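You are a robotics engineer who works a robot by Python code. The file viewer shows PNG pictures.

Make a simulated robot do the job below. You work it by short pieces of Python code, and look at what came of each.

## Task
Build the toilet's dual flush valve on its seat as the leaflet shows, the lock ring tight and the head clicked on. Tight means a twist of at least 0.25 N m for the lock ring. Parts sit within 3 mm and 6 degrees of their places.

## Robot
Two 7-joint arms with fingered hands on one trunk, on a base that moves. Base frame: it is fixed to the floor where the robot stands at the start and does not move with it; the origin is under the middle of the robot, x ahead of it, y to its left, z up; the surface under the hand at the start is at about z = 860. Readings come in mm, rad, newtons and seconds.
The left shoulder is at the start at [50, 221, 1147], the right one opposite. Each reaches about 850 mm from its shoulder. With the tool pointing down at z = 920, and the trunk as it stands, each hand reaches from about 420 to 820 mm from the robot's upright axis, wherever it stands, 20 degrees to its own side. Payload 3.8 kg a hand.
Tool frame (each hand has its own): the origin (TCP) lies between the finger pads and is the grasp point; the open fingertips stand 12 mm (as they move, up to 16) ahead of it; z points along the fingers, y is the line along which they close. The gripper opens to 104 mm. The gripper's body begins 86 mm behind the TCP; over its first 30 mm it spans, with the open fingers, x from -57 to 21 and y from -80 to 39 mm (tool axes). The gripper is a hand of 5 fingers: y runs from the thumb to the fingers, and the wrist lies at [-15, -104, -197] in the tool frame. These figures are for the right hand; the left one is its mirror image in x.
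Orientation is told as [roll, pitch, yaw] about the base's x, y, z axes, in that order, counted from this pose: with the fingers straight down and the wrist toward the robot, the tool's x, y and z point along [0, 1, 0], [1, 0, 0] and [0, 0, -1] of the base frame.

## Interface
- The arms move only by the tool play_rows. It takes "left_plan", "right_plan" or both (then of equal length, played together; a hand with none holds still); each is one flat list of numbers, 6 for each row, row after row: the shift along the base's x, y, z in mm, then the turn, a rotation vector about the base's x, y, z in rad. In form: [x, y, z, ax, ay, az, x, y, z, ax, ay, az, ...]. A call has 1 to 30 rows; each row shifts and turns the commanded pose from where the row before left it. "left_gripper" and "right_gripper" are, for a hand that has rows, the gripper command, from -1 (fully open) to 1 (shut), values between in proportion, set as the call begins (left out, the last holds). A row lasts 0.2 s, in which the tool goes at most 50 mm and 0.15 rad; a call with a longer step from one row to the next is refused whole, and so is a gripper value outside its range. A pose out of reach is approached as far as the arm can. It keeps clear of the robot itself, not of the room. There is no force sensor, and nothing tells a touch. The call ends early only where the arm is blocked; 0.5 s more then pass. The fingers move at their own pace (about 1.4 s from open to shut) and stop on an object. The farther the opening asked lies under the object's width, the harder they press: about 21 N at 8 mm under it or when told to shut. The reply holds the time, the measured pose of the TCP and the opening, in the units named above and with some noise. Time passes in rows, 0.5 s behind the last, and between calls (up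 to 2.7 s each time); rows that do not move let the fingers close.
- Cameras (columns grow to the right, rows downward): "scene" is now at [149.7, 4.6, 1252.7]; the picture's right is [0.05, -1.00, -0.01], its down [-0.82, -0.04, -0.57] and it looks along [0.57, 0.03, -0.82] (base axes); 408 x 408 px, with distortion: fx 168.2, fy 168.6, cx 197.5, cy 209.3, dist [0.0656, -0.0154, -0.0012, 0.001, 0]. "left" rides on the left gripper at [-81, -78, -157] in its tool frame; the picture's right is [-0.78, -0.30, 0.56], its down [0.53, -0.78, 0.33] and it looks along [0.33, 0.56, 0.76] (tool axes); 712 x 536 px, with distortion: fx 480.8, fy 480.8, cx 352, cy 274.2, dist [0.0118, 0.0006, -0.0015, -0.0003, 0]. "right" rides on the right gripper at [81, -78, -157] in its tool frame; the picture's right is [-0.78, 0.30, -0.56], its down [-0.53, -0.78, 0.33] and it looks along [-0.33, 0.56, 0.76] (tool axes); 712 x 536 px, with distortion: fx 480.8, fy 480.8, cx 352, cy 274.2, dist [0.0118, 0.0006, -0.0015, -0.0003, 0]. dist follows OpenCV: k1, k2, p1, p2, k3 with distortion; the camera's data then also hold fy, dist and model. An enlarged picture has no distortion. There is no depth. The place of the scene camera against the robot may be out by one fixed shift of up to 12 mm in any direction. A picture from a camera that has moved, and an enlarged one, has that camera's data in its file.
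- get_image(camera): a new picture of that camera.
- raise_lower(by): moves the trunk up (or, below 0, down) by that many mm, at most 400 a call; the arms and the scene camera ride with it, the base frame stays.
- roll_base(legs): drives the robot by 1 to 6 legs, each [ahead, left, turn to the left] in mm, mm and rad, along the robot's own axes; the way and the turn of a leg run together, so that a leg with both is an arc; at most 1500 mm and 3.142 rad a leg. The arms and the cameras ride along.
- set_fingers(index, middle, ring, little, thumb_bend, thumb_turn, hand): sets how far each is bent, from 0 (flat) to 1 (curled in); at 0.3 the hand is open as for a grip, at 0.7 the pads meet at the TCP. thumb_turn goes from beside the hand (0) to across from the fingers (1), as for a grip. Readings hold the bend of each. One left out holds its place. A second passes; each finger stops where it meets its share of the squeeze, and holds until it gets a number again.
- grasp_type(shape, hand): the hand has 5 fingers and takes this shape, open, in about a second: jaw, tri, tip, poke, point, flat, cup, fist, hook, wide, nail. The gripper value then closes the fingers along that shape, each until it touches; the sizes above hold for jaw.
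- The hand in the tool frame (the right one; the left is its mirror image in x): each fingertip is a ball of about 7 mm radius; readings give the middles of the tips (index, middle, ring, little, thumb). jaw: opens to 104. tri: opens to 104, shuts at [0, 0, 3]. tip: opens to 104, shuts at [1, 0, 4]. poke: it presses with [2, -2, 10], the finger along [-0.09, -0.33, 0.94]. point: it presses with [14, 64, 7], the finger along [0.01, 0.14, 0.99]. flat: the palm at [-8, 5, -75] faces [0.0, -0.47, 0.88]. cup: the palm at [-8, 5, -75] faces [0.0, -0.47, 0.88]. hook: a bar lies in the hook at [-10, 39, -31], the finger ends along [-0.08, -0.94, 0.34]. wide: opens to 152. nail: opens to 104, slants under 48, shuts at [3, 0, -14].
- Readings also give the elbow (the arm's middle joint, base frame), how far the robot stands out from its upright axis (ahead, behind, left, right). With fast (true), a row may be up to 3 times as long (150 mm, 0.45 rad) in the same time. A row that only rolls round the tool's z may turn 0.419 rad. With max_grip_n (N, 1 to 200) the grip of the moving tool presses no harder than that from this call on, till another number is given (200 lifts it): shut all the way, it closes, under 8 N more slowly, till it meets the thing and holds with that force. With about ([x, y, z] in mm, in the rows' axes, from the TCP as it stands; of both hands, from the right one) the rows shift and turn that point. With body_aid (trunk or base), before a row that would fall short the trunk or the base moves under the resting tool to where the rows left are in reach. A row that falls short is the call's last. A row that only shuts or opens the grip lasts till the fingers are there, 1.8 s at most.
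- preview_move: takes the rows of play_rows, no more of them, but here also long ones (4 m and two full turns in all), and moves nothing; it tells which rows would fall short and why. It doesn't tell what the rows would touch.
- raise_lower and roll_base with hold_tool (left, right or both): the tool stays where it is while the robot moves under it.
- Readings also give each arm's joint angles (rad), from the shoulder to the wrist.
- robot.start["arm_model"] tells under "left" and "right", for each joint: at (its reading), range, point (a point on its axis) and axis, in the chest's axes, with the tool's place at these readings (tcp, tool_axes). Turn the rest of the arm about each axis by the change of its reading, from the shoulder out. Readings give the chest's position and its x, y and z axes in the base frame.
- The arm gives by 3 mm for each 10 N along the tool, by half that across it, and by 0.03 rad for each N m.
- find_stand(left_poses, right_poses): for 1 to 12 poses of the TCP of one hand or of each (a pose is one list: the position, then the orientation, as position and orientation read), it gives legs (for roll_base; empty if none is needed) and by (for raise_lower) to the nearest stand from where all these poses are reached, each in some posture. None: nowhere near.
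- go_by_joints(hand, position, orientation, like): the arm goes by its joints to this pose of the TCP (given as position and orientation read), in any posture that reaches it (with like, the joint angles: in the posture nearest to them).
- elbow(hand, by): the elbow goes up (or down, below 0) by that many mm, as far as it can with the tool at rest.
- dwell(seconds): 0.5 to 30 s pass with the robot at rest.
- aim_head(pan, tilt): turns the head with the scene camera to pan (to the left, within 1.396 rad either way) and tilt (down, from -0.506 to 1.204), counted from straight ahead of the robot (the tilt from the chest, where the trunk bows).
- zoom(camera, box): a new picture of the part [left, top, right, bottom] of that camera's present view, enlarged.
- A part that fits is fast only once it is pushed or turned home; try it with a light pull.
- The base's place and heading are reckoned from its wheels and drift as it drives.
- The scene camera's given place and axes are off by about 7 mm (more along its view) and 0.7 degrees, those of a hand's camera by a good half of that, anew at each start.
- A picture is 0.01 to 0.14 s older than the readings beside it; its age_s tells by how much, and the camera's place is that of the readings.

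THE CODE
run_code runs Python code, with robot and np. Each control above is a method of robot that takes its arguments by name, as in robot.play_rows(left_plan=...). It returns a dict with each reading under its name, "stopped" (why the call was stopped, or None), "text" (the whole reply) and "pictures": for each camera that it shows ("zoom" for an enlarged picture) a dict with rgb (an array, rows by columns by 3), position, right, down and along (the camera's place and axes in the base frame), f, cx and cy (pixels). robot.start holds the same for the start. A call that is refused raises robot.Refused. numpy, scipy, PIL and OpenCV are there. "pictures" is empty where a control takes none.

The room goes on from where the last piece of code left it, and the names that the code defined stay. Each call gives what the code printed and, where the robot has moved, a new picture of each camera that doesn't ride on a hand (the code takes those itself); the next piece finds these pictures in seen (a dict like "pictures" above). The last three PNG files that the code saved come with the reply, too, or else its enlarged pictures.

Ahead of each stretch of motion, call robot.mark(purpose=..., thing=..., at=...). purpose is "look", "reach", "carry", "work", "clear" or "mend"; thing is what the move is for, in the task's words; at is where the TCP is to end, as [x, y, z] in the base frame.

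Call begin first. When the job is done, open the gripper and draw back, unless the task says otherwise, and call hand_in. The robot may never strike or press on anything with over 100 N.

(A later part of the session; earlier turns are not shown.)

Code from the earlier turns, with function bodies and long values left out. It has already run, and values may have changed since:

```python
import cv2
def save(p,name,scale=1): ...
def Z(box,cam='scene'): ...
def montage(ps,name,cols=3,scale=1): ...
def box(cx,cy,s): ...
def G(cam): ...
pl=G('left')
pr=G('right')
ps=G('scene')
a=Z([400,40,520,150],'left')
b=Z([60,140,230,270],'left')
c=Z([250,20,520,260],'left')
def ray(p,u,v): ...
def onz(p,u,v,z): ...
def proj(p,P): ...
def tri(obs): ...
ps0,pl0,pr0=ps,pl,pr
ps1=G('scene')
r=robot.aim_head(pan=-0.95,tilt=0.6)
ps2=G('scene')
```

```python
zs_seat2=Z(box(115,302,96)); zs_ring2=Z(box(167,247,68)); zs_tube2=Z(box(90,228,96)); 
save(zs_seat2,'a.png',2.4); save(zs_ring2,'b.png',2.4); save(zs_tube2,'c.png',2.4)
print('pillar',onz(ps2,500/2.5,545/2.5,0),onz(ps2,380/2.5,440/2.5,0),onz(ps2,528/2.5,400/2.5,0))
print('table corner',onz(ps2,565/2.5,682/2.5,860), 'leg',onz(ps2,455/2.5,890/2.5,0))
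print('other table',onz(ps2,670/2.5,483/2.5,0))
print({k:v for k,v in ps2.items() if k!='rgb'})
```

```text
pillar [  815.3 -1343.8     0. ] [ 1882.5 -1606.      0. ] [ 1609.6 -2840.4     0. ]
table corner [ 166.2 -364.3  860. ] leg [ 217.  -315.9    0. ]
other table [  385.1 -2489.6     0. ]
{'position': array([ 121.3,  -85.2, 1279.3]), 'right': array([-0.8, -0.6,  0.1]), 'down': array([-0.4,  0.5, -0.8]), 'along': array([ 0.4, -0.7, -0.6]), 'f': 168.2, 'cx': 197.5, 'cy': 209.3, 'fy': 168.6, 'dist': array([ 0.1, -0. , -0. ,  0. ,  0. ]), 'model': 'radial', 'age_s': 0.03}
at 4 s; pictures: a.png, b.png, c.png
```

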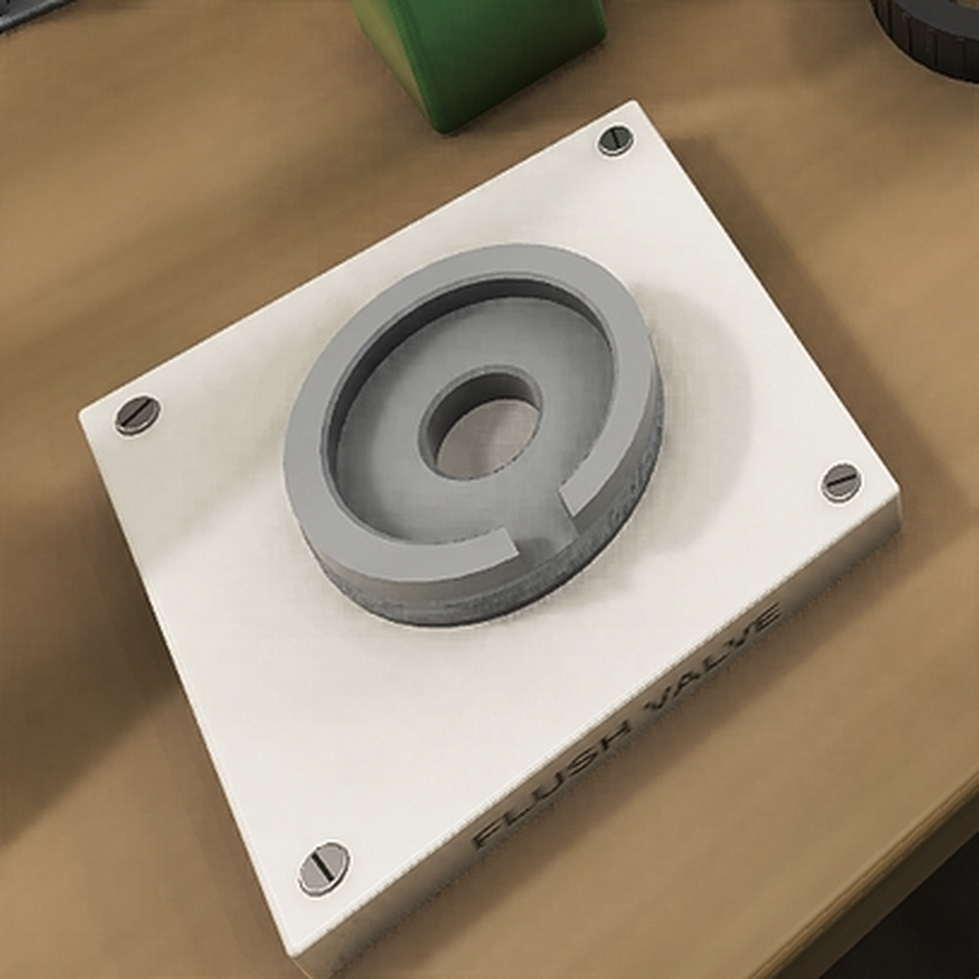

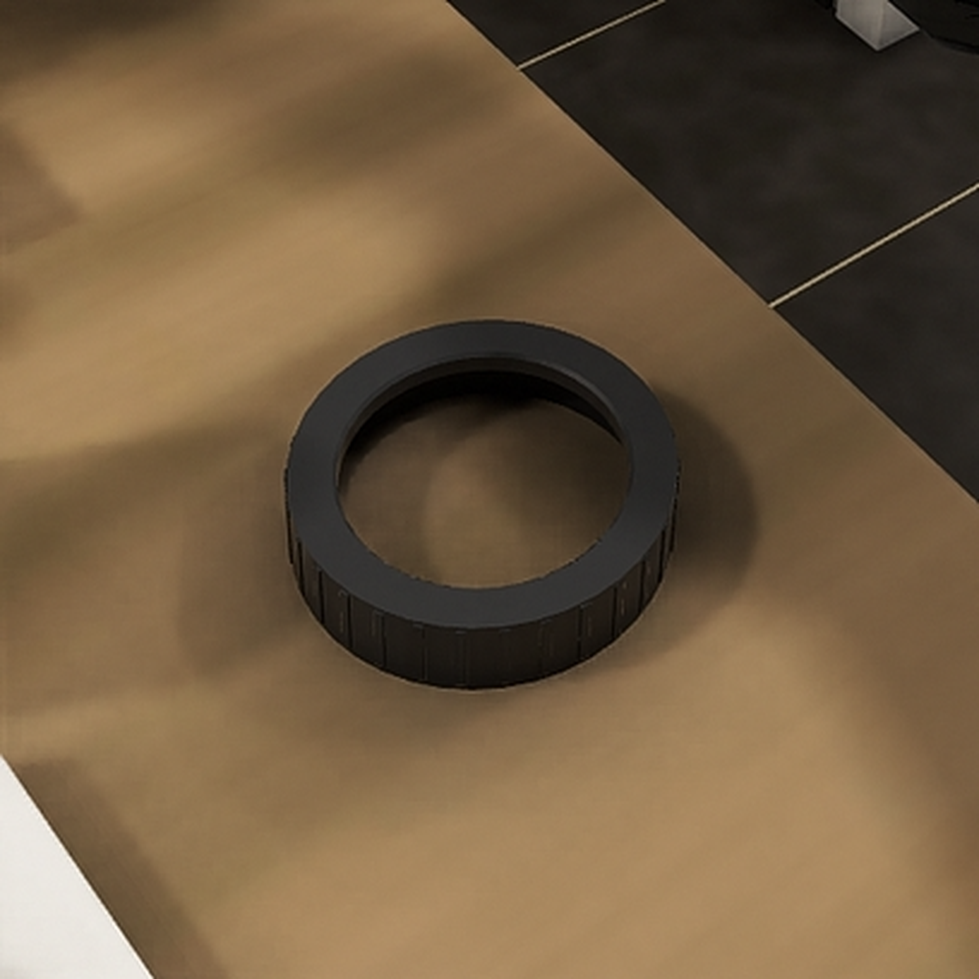

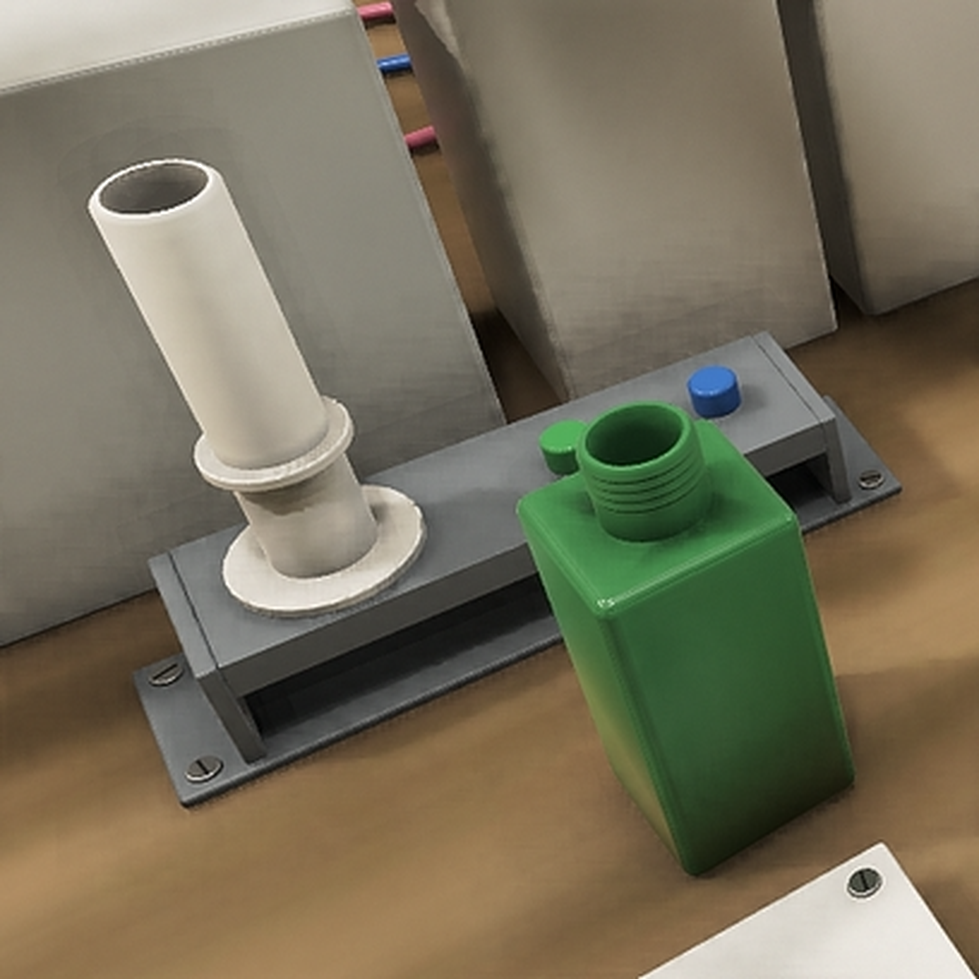

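```python
from scipy.optimize import least_squares
np.set_printoptions(precision=2,suppress=True)
def circ(p,pts,z,s=1):
    P=np.array([onz(p,(u+0.5)/s-0.5,(v+0.5)/s-0.5,z)[:2] for u,v in pts])
    A=np.c_[2*P,np.ones(len(P))]; b=(P**2).sum(1); x=np.linalg.lstsq(A,b,rcond=None)[0]
    c=x[:2]; r=np.sqrt(x[2]+c@c)
    return c.round(1),round(2*r,1),round(float(np.std(np.linalg.norm(P-c,axis=1))),2)
def hgt(p,top,bot,zb,s=1):
    B=onz(p,bot[0]/s,bot[1]/s,zb); o,d=ray(p,top[0]/s,top[1]/s)
    t=((B-o)[:2]@d[:2])/(d[:2]@d[:2]); return B,o+t*d
s=2.4
print('plate corner',hgt(zs_seat2,(899,492),(902,530),860,s))
for z in (885,):
    C=np.array([onz(zs_seat2,u/s,v/s,z) for u,v in [(79,411),(634,99),(899,492),(292,957)]]); print(C, np.linalg.norm(np.roll(C,1,0)-C,axis=1),C.mean(0))
    C=np.array([onz(zs_seat2,u/s,v/s,z) for u,v in [(137,414),(615,140),(841,481),(323,866)]]); print(C, np.linalg.norm(np.roll(C,1,0)-C,axis=1),C.mean(0))
for z in (900,905,910,915):
    print(z,'seat outer',circ(zs_seat2,[(283,460),(520,243),(656,370),(410,581),(340,330),(610,275),(310,535)],z,s),'inner',circ(zs_seat2,[(320,445),(510,271),(622,365),(430,546),(370,335)],z,s),'hole',circ(zs_seat2,[(417,438),(495,365),(546,405),(465,480)],z-10,s))
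print('ring',circ(zs_ring2,[(288,470),(490,321),(678,470),(480,627),(340,370),(630,370),(340,580),(630,580)],882,s),circ(zs_ring2,[(334,480),(490,352),(635,470),(485,590)],882,s),circ(zs_ring2,[(290,560),(385,670),(480,689),(600,660),(660,590)],860,s))
print('tube top',circ(zs_tube2,[(89,207),(170,159),(220,175),(135,222)],1012,s),'collar',circ(zs_tube2,[(193,462),(250,485),(320,465),(352,425)],930,s),'flange',circ(zs_tube2,[(223,570),(290,611),(390,580),(424,528)],893,s))
print('green',onz(zs_tube2,568/s,438/s,897),'blue',onz(zs_tube2,714/s,381/s,897))
print('bottle',[onz(zs_tube2,u/s,v/s,860) for u,v in [(692,877),(855,785)]],hgt(zs_tube2,(607,606),(692,877),860,s))
print('rack',hgt(zs_tube2,(202,677),(248,762),863,s))
```

```text
plate corner (array([ 254.9 , -191.32,  860.  ]), array([ 254.85, -191.38,  879.07]))
[[ 393.56  -97.57  885.  ]
 [ 369.51 -213.82  885.  ]
 [ 252.87 -189.8   885.  ]
 [ 276.67  -73.85  885.  ]] [119.27 118.71 119.08 118.37] [ 323.15 -143.76  885.  ]
[[ 384.3  -104.27  885.  ]
 [ 363.75 -204.04  885.  ]
 [ 263.77 -183.9   885.  ]
 [ 284.47  -84.02  885.  ]] [101.86 101.86 101.98 102.  ] [ 324.07 -144.06  885.  ]
900 seat outer (array([ 327.2, -145.3]), np.float64(68.2), 0.4) inner (array([ 327.3, -145.3]), np.float64(55.8), 0.21) hole (array([ 327.8, -145.3]), np.float64(23.9), 0.24)
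905 seat outer (array([ 324.5, -144.5]), np.float64(67.3), 0.4) inner (array([ 324.6, -144.5]), np.float64(55.1), 0.2) hole (array([ 325.1, -144.6]), np.float64(23.6), 0.24)
910 seat outer (array([ 321.8, -143.7]), np.float64(66.4), 0.39) inner (array([ 321.9, -143.7]), np.float64(54.3), 0.2) hole (array([ 322.5, -143.8]), np.float64(23.3), 0.23)
915 seat outer (array([ 319.1, -142.9]), np.float64(65.5), 0.39) inner (array([ 319.2, -142.9]), np.float64(53.6), 0.2) hole (array([ 319.8, -143. ]), np.float64(23.0), 0.23)
ring (array([ 340.8, -314. ]), np.float64(77.2), 0.69) (array([ 340.8, -314. ]), np.float64(59.5), 0.07) (array([ 342.3, -315.9]), np.float64(79.3), 0.53)
tube top (array([ 549.3, -175.3]), np.float64(24.6), 0.04) collar (array([ 553.8, -175.9]), np.float64(34.6), 0.23) flange (array([ 549.2, -174.8]), np.float64(46.1), 0.38)
green [ 537.62 -236.69  897.  ] blue [ 529.64 -277.9   897.  ]
bottle [array([ 412.53, -185.41,  860.  ]), array([ 404.9 , -228.34,  860.  ])] (array([ 412.53, -185.41,  860.  ]), array([ 411.83, -187.41,  963.92]))
rack (array([ 523.29, -133.53,  863.  ]), array([ 523.19, -134.33,  897.17]))
at 4 s; pictures: none, as the robot has not moved
```

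```python
from scipy.spatial.transform import Rotation as Rot
R0=np.array([[0,1,0],[1,0,0],[0,0,-1.]]).T   # columns: tool axes in base
def Rof(o): return Rot.from_euler('xyz',o).as_matrix()@R0
def oof(R): return Rot.from_matrix(R@R0.T).as_euler('xyz')
AM=robot.start['arm_model']
def fk(h,q):
    m=AM[h]; R=np.eye(3); t=np.zeros(3); pts=[]
    for i in range(7):
        a=np.array(m['axis'][i]); a/=np.linalg.norm(a); p=np.array(m['point'][i])
        pts.append(R@p+t)
        Ri=Rot.from_rotvec(a*(q[i]-m['at'][i])).as_matrix()
        t=R@(p-Ri@p)+t; R=R@Ri
    return R@np.array(m['tcp'])+t, R@np.array(m['tool_axes']).T, np.array(pts)
def chest(r): return np.array(r['chest position']),np.array(r['chest axes']).T
def ik(h,P,R,ch,q0=None,w=0.5):
    cp,cR=ch; Pc=cR.T@(np.array(P)-cp); Rc=cR.T@R
    lo,hi=np.array(AM[h]['range']).T
    q0=np.clip(np.array(AM[h]['at'] if q0 is None else q0),lo+1e-3,hi-1e-3)
    def f(q):
        p,Rq,_=fk(h,q); return np.r_[p-Pc,200*Rot.from_matrix(Rq@Rc.T).as_rotvec(),w*(q-q0)]
    s=least_squares(f,q0,bounds=(lo,hi))
    p,Rq,pts=fk(h,s.x)
    return s.x,np.linalg.norm(s.fun[:6]),pts@cR.T+cp
st=robot.start
print(chest(st))
for h in ('left','right'):
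    p,R,pts=fk(h,st[h+'_joint angles']); cp,cR=chest(st); print(cR@p+cp,oof(cR@R)); print(pts@cR.T+cp)
print([m for m in dir(robot) if not m.startswith('_')])
r=robot.find_stand(right_poses=[[281,-3,870,0,0,0],[327,-145,910,0,0,-0.2],[549,-175,1000,0,0,-0.2],[549,-175,1060,0,0,-0.2],[327,-145,1050,0,0,-0.2]],left_poses=[[432,430,885,0,0,0],[327,-145,1060,0,0,-0.5],[327,-145,960,0,0,-0.5]])
print(r)
```

```text
(array([  10.5,    0.3, 1151.6]), array([[ 0.99,  0.  ,  0.14],
       [ 0.  ,  1.  ,  0.  ],
       [-0.14,  0.  ,  0.99]]))
[ 473.08  242.35 1162.24] [-0.  0. -0.]
[[  49.73  152.4  1146.21]
 [  49.73  221.4  1146.21]
 [ 104.1   287.76 1128.43]
 [ 248.72  433.89 1108.57]
 [ 303.62  388.76 1191.4 ]
 [ 368.81  257.5  1359.52]
 [ 401.91  257.47 1315.58]]
[ 573.32 -226.9  1169.65] [-0.  0.  0.]
[[  49.73 -151.8  1146.21]
 [  49.73 -220.8  1146.21]
 [ 123.96 -262.01 1124.61]
 [ 310.07 -347.89 1098.73]
 [ 378.19 -323.25 1180.17]
 [ 469.03 -241.94 1367.02]
 [ 502.13 -241.93 1322.98]]
['Refused', 'start']
{'stopped': None, 'text': 'legs: [[-75.0, 0.0, 0.0]]\nby: 0.0', 'legs': [[-75.0, 0.0, 0.0]], 'by': 0.0, 'pictures': {}}
at 4 s; pictures: scene
```

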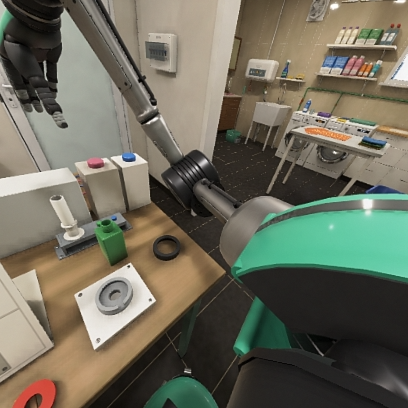

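```python
robot.mark(purpose='look',thing='the seal, the float and the buttons',at=[575,-228,1172])
r=robot.aim_head(pan=0.05,tilt=0.83)
ps3=G('scene')
def ZP(P,size,cam='scene',p=None):
    p=p or G(cam); u,v=proj(p,P)[0]
    H,W=p['rgb'].shape[:2]
    hw=size/2; hh=hw*H/W
    u=np.clip(u,hw,W-hw); v=np.clip(v,hh,H-hh)
    return Z([round(u-hw),round(v-hh),round(u+hw),round(v+hh)],cam)
z_seal=ZP([281,-3,865],50,p=ps3); z_bS=ZP([319,125,875],40,p=ps3); z_bL=ZP([360,323,875],40,p=ps3); z_fl=ZP([432,430,880],44,p=ps3)
z_seat3=ZP([320,-150,890],80,p=ps3); z_tube3=ZP([545,-200,930],90,p=ps3)
montage([z_seal,z_bS,z_bL,z_fl],'a.png',2,1.5); save(z_seat3,'b.png',2.4); save(z_tube3,'c.png',2.4)
```

```text
at 6 s; pictures: scene, a.png, b.png, c.png
```

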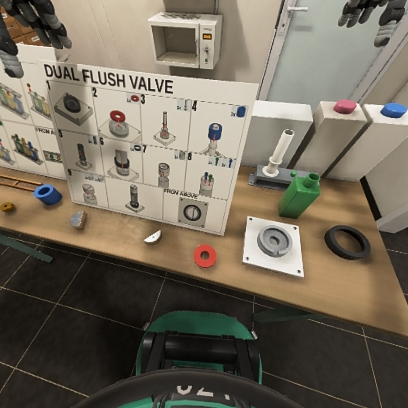

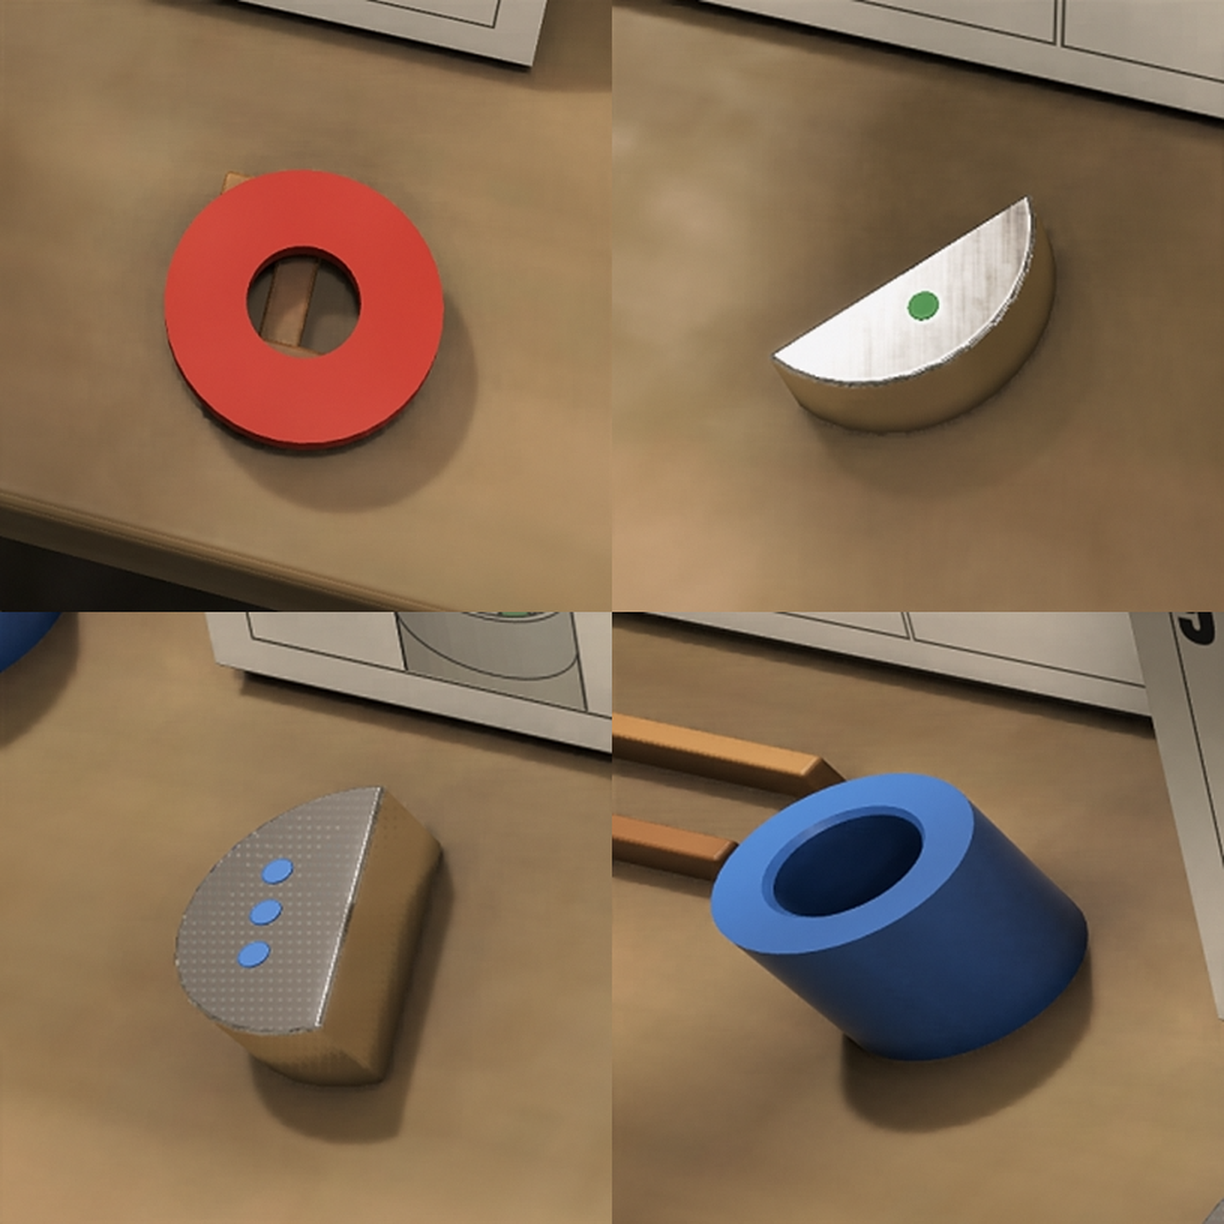

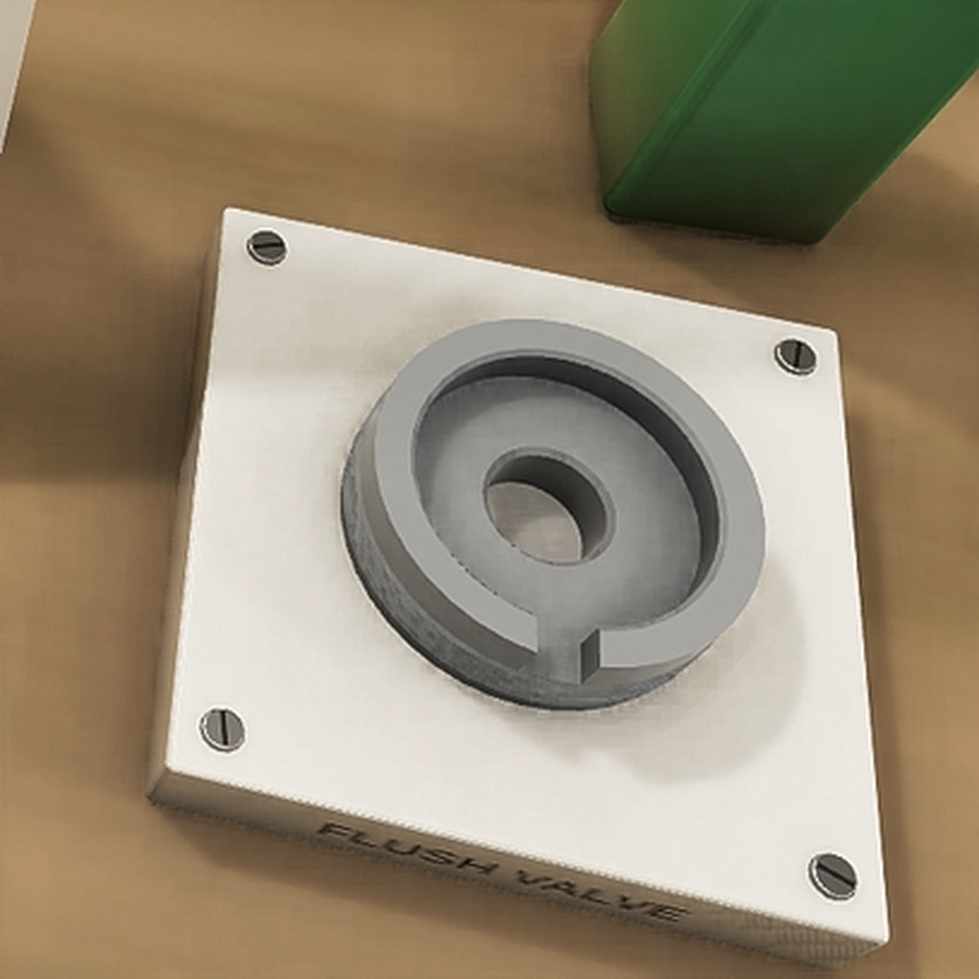

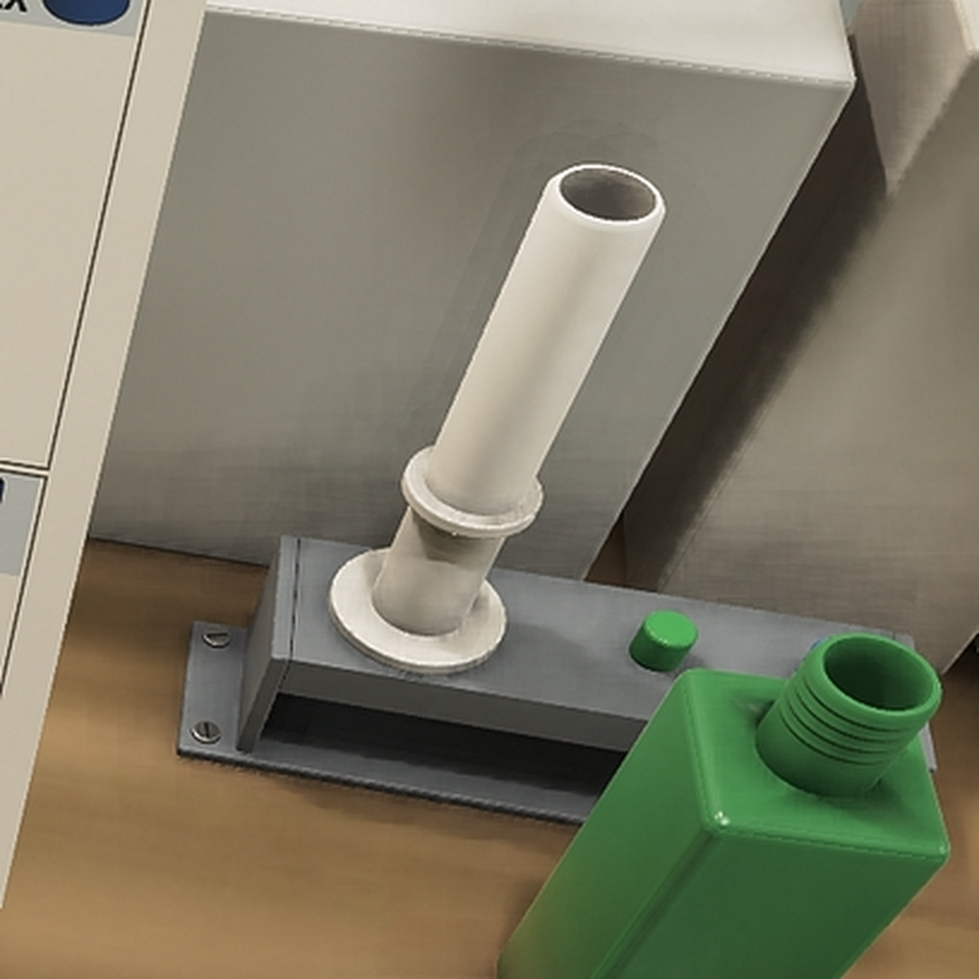

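```python
def Rz(a): return Rot.from_rotvec([0,0,a]).as_matrix()
def Rh(h,yaw,tilt=0,pitch=0):
    # tilt: about the tool's y, index side up; pitch: about the tool's x, fingers pointing forward (wrist low)
    sg=1 if h=='right' else -1
    return Rz(yaw)@Rot.from_rotvec([sg*tilt,0,0]).as_matrix()@Rot.from_rotvec([0,-pitch,0]).as_matrix()@R0
print(Rh('right',0,0.785)); 
# leaflet plane
A=onz(ps0,558/2.5,592/2.5,862);B=onz(ps0,182/2.5,510/2.5,862);C=np.array([568,334.7,1128.4])
n=np.cross(B-A,C-A); n/=np.linalg.norm(n)
o,d=ray(ps0,643/2.5,214/2.5); TR=o+d*((A-o)@n)/(d@n); print('leaflet',A,B,TR,n)
S=np.array([322,-148.]); hd=-0.2
def stand(d,l,hd=hd): 
    return S-Rz(hd)[:2,:2]@np.array([d,l])
def ch_at(xy,hd,dz=0,pitch=0.141):
    return np.r_[xy+Rz(hd)[:2,:2]@[12,0],1151.6+dz],Rz(hd)@Rot.from_rotvec([0,pitch,0]).as_matrix()
for d,l in [(450,-60),(500,-60),(500,0),(550,-60),(500,-160)]:
  for dz in (0,120):
    ch=ch_at(stand(d,l),hd,dz,0.141 if dz==0 else 0.05); out=[]
    for tilt in (0.785,):
        q=None
        for yaw in np.radians(np.arange(50,-121,-15)):
            q,e,pts=ik('right',[*S,900],Rh('right',yaw,tilt),ch,q)
            out.append(f"{np.degrees(yaw):.0f}:{e:.0f}/{pts[3][2]:.0f}")
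    print(d,l,dz,' '.join(out))
```

```text
[[ 0.    1.    0.  ]
 [ 0.71  0.    0.71]
 [ 0.71  0.   -0.71]]
leaflet [337.69 -48.69 862.  ] [421.58 372.6  862.  ] [ 486.93  -77.4  1130.1 ] [ 0.85 -0.17 -0.49]
450 -60 0 50:0/916 35:0/892 20:0/874 5:0/861 -10:0/854 -25:0/854 -40:0/862 -55:0/877 -70:0/889 -85:0/890 -100:0/884 -115:0/886
450 -60 120 50:0/1024 35:0/1002 20:0/986 5:0/978 -10:0/978 -25:0/990 -40:0/1017 -55:0/1026 -70:0/1027 -85:0/1021 -100:0/1011 -115:0/1006
500 -60 0 50:0/948 35:0/916 20:0/891 5:0/872 -10:0/860 -25:0/855 -40:0/859 -55:0/869 -70:0/879 -85:0/882 -100:0/884 -115:0/895
500 -60 120 50:0/1060 35:0/1024 20:0/1000 5:0/984 -10:0/977 -25:0/983 -40:0/1003 -55:0/1008 -70:0/1010 -85:0/1007 -100:0/1005 -115:0/1009
500 0 0 50:0/950 35:0/916 20:0/891 5:0/873 -10:0/861 -25:0/858 -40:0/863 -55:0/872 -70:0/882 -85:0/884 -100:0/892 -115:7/907
500 0 120 50:0/1062 35:0/1024 20:0/999 5:0/984 -10:0/980 -25:0/990 -40:0/1005 -55:0/1009 -70:0/1008 -85:0/1006 -100:0/1008 -115:0/1022
550 -60 0 50:0/999 35:0/950 20:0/915 5:0/890 -10:0/873 -25:0/864 -40:0/864 -55:0/872 -70:0/881 -85:0/885 -100:0/893 -115:0/911
550 -60 120 50:4/1157 35:23/1172 20:52/1164 5:82/1156 -10:112/1148 -25:143/1140 -40:173/1131 -55:182/1043 -70:167/1046 -85:158/1053 -100:152/1070 -115:145/1090
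500 -160 0 50:0/957 35:0/925 20:0/899 5:0/878 -10:0/863 -25:0/855 -40:0/855 -55:0/862 -70:0/876 -85:0/880 -100:0/880 -115:0/884
500 -160 120 50:0/1072 35:0/1035 20:0/1008 5:0/990 -10:0/979 -25:0/977 -40:0/988 -55:0/1002 -70:0/1006 -85:0/1007 -100:0/1004 -115:0/1003
at 6 s; pictures: none, as the robot has not moved
```

```python
from scipy.interpolate import PchipInterpolator
from scipy.spatial.transform import Slerp
CMD={}; LAST={}; STAND=[0]
def upd(r,reset=False):
    LAST.update({k:v for k,v in r.items() if k not in('pictures','text')})
    for h in ('left','right'):
        if reset or h not in CMD: CMD[h]=(np.array(r[h+'_position'],float),Rof(r[h+'_orientation']))
    if r.get('stopped'): print('STOPPED:',r['stopped'])
    return r
def meas(h): return np.array(LAST[h+'_position'],float),Rof(LAST[h+'_orientation'])
def show(h,full=False):
    P,R=meas(h); Pc,Rc=CMD[h]
    print(h,'t',LAST['clock'],'pos',P,'ori',LAST[h+'_orientation'],'open',LAST[h+'_opening'],'| meas-cmd',P-Pc,(1000*Rot.from_matrix(R@Rc.T).as_rotvec()).round(0))
    if full: print('  tips',LAST[h+'_fingertips'],'bend',LAST[h+'_bend'],'\n  q',LAST[h+'_joint angles'],'elbow',LAST[h+'_elbow'],'chest',LAST['chest position'],LAST['chest axes'][0],'base',LAST['robot x, y, heading'])
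def path(h,wps,v=40,w=0.12,n=None,ease=True):
    P0,Ra=CMD[h]; Ps=[P0]+[np.array(p,float) for p,_ in wps]; Rs=[Ra]
    for _,R in wps: Rs.append(Rs[-1] if R is None else R)
    seg=[max(np.linalg.norm(Ps[i+1]-Ps[i])/v,np.linalg.norm(Rot.from_matrix(Rs[i+1]@Rs[i].T).as_rotvec())/w,1e-3) for i in range(len(wps))]
    T=np.r_[0,np.cumsum(seg)]
    fp=PchipInterpolator(T,np.array(Ps)); fr=Slerp(T,Rot.from_matrix(np.array(Rs)))
    N=n or max(1,int(np.ceil(T[-1]))+(2 if ease and T[-1]>2 else 0))
    while True:
        sp=np.ones(N)
        if ease and N>=4: sp[0]=0.4; sp[-1]=0.3; sp[-2]=0.7; sp[1]=0.8 if N>4 else 1
        ts=np.clip(np.r_[0,np.cumsum(sp)]/sp.sum()*T[-1],0,T[-1])
        PP=fp(ts); RR=fr(ts)
        rows=np.c_[np.diff(PP,axis=0),(RR[1:]*RR[:-1].inv()).as_rotvec()]
        if np.linalg.norm(rows[:,:3],axis=1).max()<49.5 and np.linalg.norm(rows[:,3:],axis=1).max()<0.148: return rows
        N+=1
def apply(h,rows):
    P,R=CMD[h]
    for r in rows: P=P+r[:3]; R=Rot.from_rotvec(r[3:]).as_matrix()@R
    CMD[h]=(P,R)
def play(rows,grip=None,**kw):
    # rows: dict hand->array
    n=max(len(v) for v in rows.values()); a={}
    for h,v in rows.items():
        v=np.array(v,float).reshape(-1,6); v=np.r_[v,np.zeros((n-len(v),6))]; rows[h]=v
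        a[h+'_plan']=[float(x) for x in v.ravel()]
    for h,g in (grip or {}).items(): a[h+'_gripper']=float(g)
    r=robot.play_rows(**a,**kw)
    for h,v in rows.items(): apply(h,v)
    upd(r)
    extra=[l for l in r['text'].split('\n') if not any(l.startswith(k) for k in ('clock','left_','right_','trunk travel','robot x','stands out','chest','head pan'))]
    if extra: print('TEXT:',extra)
    return r
def move(h,wps,grip=None,v=40,w=0.12,n=None,**kw):
    r=play({h:path(h,wps,v,w,n)},None if grip is None else {h:grip},**kw); show(h); return r
def prev(h,wps,**k):
    r=robot.preview_move(**{h+'_plan':[float(x) for x in path(h,wps,**k).ravel()]}); print(r['text'])
def gval(op): return float(np.clip(1-2*op/104,-1,1))
upd(r,True)
robot.mark(purpose='reach',thing='the red seal',at=[283,-2,872])
r=upd(robot.roll_base(legs=[[-138,-28,-0.196]]),True); STAND[0]=1
print(r['text'])
r=upd(robot.grasp_type(shape='tri',hand='right')); show('right',True)
psA=G('scene'); prA=G('right'); plA=G('left')
save(psA,'a.png',2.5); save(prA,'b.png',1.5); save(plA,'c.png',1.5)
```

```text
clock: 7.5
left_position: [373.6, 126.9, 1161.5]
left_orientation: [-0.001, 0.001, -0.201]
left_opening: 103.6
left_shape: jaw
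left_bend: [0.3, 0.3, 0.3, 0.3, 0.3, 0.97]
left_fingertips: [[-5.7, 57.9, 3.2], [11.0, 59.0, 4.4], [28.2, 59.7, -0.1], [43.1, 57.1, -19.1], [-0.6, -58.9, 1.5]]
left_joint angles: [1.395, 0.86, -0.476, 2.004, 1.122, -2.011, 0.709]
left_elbow: [189.0, 357.5, 1109.0]
right_position: [377.8, -353.8, 1170.7]
right_orientation: [-0.001, 0.002, -0.204]
right_opening: 103.9
right_shape: jaw
right_bend: [0.3, 0.3, 0.3, 0.3, 0.3, 0.97]
right_fingertips: [[4.8, 56.9, 2.8], [-10.9, 59.7, 4.3], [-28.3, 58.6, -0.4], [-43.5, 56.7, -19.1], [0.2, -58.8, 2.6]]
right_joint angles: [1.431, 0.49, -0.407, 1.602, 0.7, -2.009, 0.414]
right_elbow: [95.5, -417.5, 1103.6]
trunk travel left (down, up): [-225.0, 231.0]
robot x, y, heading: [-141.6, -16.0, -0.199]
stands out: [651.0, 345.0, 514.0, 423.0]
chest position: [-128.4, -17.5, 1152.2]
chest axes: [[0.9698, -0.1984, -0.142], [0.2004, 0.9797, -0.0002], [0.1392, -0.0282, 0.9899]]
head pan, tilt: [0.051, 0.833]
right t 8.4 pos [ 375.6 -354.2 1170. ] ori [-0.001, 0.0, -0.204] open 101.9 | meas-cmd [-2.2 -0.4 -0.7] [-0. -2.  0.]
  tips [[9.2, 58.4, 3.0], [-8.8, 59.0, 4.4], [-25.4, -8.0, -49.7], [-36.8, -9.2, -56.3], [0.2, -58.8, 2.6]] bend [0.31, 0.3, 0.92, 0.93, 0.3, 0.97] 
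  q [1.431, 0.49, -0.407, 1.602, 0.7, -2.011, 0.414] elbow [95.5, -417.5, 1103.6] chest [-129.7, -17.2, 1153.3] [0.97, -0.1983, -0.1409] base [-141.5, -16.0, -0.199]
at 8 s; pictures: scene, a.png, b.png, c.png
```

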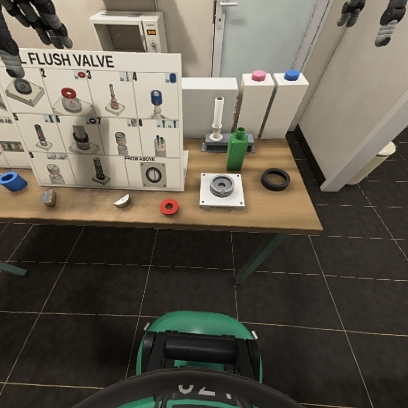

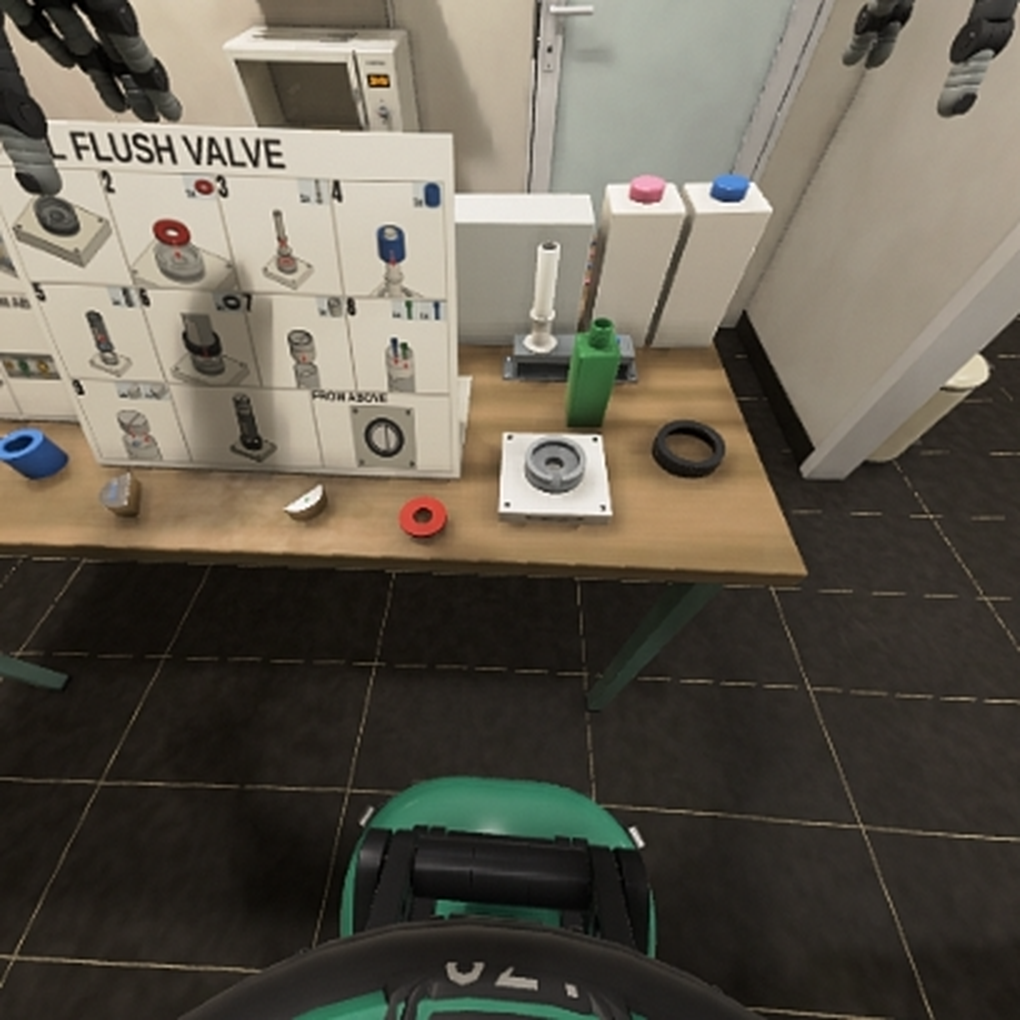

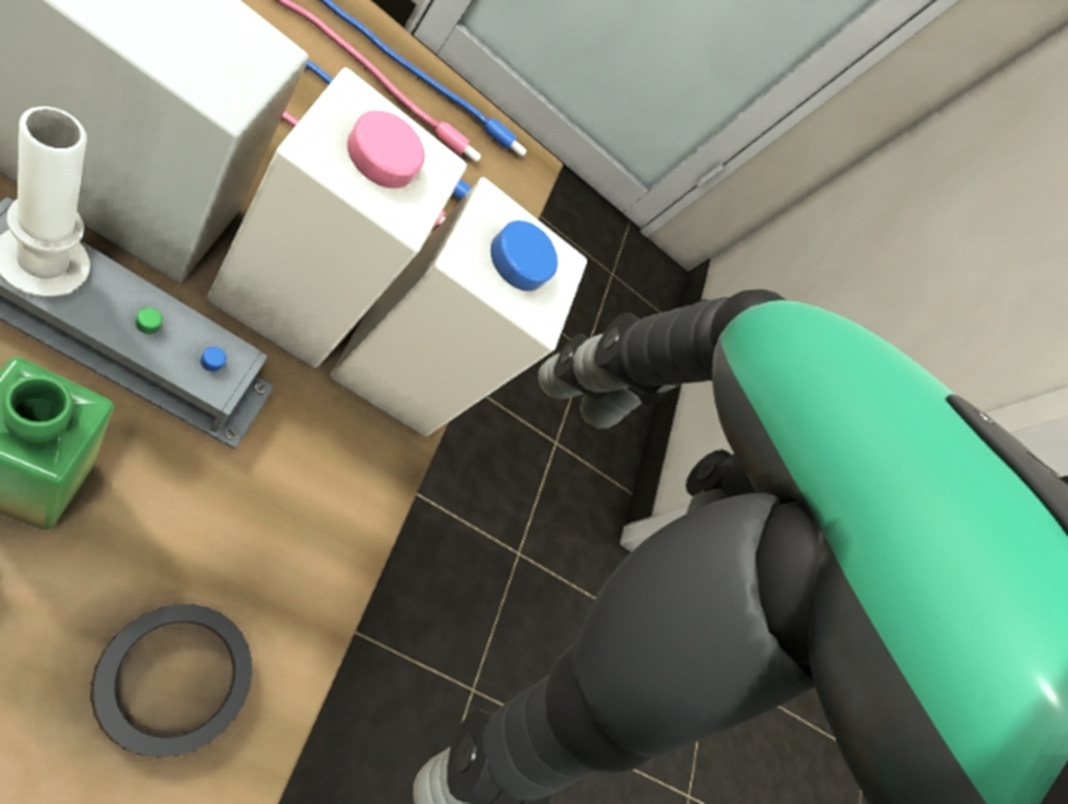

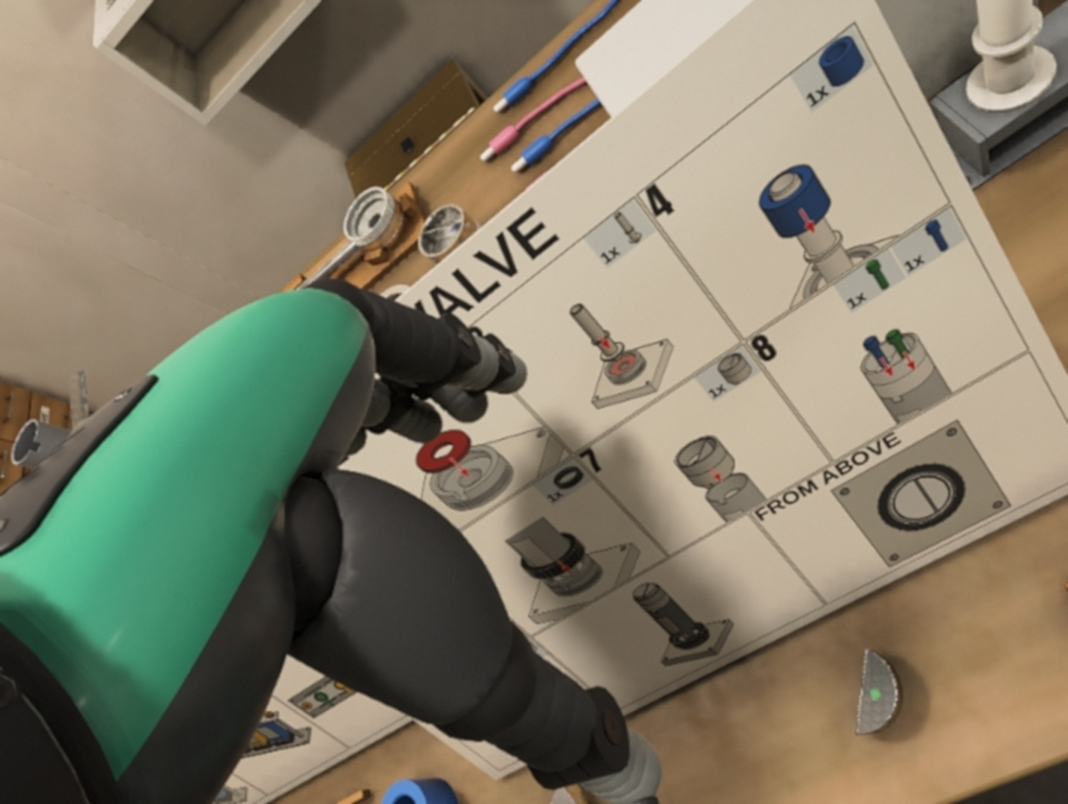

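```python
PIC={}
def snap(name,cam,P=None,size=None,full=None):
    p=full or G(cam)
    z=dict(p) if P is None else dict(ZP(P,size,cam,p))
    z['cam']=cam; z['stand']=STAND[0]; z['base']=list(LAST['robot x, y, heading']); z['name']=name
    z['hands']={h:meas(h) for h in('left','right')}; z['tips']={h:np.array(LAST[h+'_fingertips']) for h in('left','right')}
    PIC[name]=z; return z
snap('A_s_seat','scene',[322,-148,890],68,psA); snap('A_s_seal','scene',[283,-2,870],68,psA); snap('A_s_rack','scene',[545,-200,940],68,psA); snap('A_s_ring','scene',[335,-318,870],68,psA)
snap('A_r_ring','right',[335,-318,870],200,prA); snap('A_r_rack','right',[540,-215,920],260,prA)
snap('A_l_bS','left',[319,125,875],140,plA); snap('A_l_tube','left',[545,-175,900],200,plA)
for nm,p in (('0_s_seat2',zs_seat2),('0_s_ring2',zs_ring2),('0_s_tube2',zs_tube2),('0_s_seal',z_seal),('0_s_bS',z_bS),('0_s_bL',z_bL),('0_s_fl',z_fl),('0_s_seat3',z_seat3),('0_s_tube3',z_tube3)):
    PIC[nm]=dict(p,cam='scene',stand=0,base=[-1.6,-1.8,-0.004],name=nm)
CMD['right']=meas('right')
prev('right',[([305,-150,1030],Rh('right',-0.1)),([280,-10,930],Rh('right',0)),([283,-2,875],None)])
move('right',[([300,-150,1020],Rh('right',-0.1))],grip=gval(76))
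show('right',True)
p=G('right'); save(p,'a.png',1.5)
snap('A_r1_full','right',full=p)
save(snap('A_r1_seat','right',[322,-148,890],330,p),'b.png',1.5)
montage([PIC['A_r_ring'],PIC['A_r_rack'],PIC['A_l_bS'],PIC['A_l_tube']],'c.png',2)
```

```text
every row is in reach
right fingertips at the last pose, as now bent (base frame): [[342.0, 8.0, 873.0], [343.0, -10.0, 872.0], [276.0, -26.0, 926.0], [275.0, -38.0, 932.0], [225.0, -1.0, 874.0]]
TEXT: ["right joints allow a turn about the tool's z of: [2.269, -3.84]"]
right t 10.7 pos [ 299.8 -147.6 1020.2] ori [-0.001, -0.001, -0.097] open 77.5 | meas-cmd [-0.2  2.4  0.2] [-1. -1.  3.]
right t 10.7 pos [ 299.8 -147.6 1020.2] ori [-0.001, -0.001, -0.097] open 77.5 | meas-cmd [-0.2  2.4  0.2] [-1. -1.  3.]
  tips [[8.5, 45.8, 4.9], [-8.6, 45.3, 4.1], [-25.1, -6.6, -54.8], [-36.1, -7.5, -61.8], [-0.3, -46.2, 2.9]] bend [0.41, 0.41, 0.95, 0.96, 0.4, 0.99] 
  q [1.377, 0.574, -1.021, 2.147, 0.862, -1.819, 1.145] elbow [80.7, -427.8, 1078.1] chest [-129.7, -17.1, 1153.7] [0.97, -0.1983, -0.1406] base [-141.5, -16.0, -0.199]
at 11 s; pictures: scene, a.png, b.png, c.png
```

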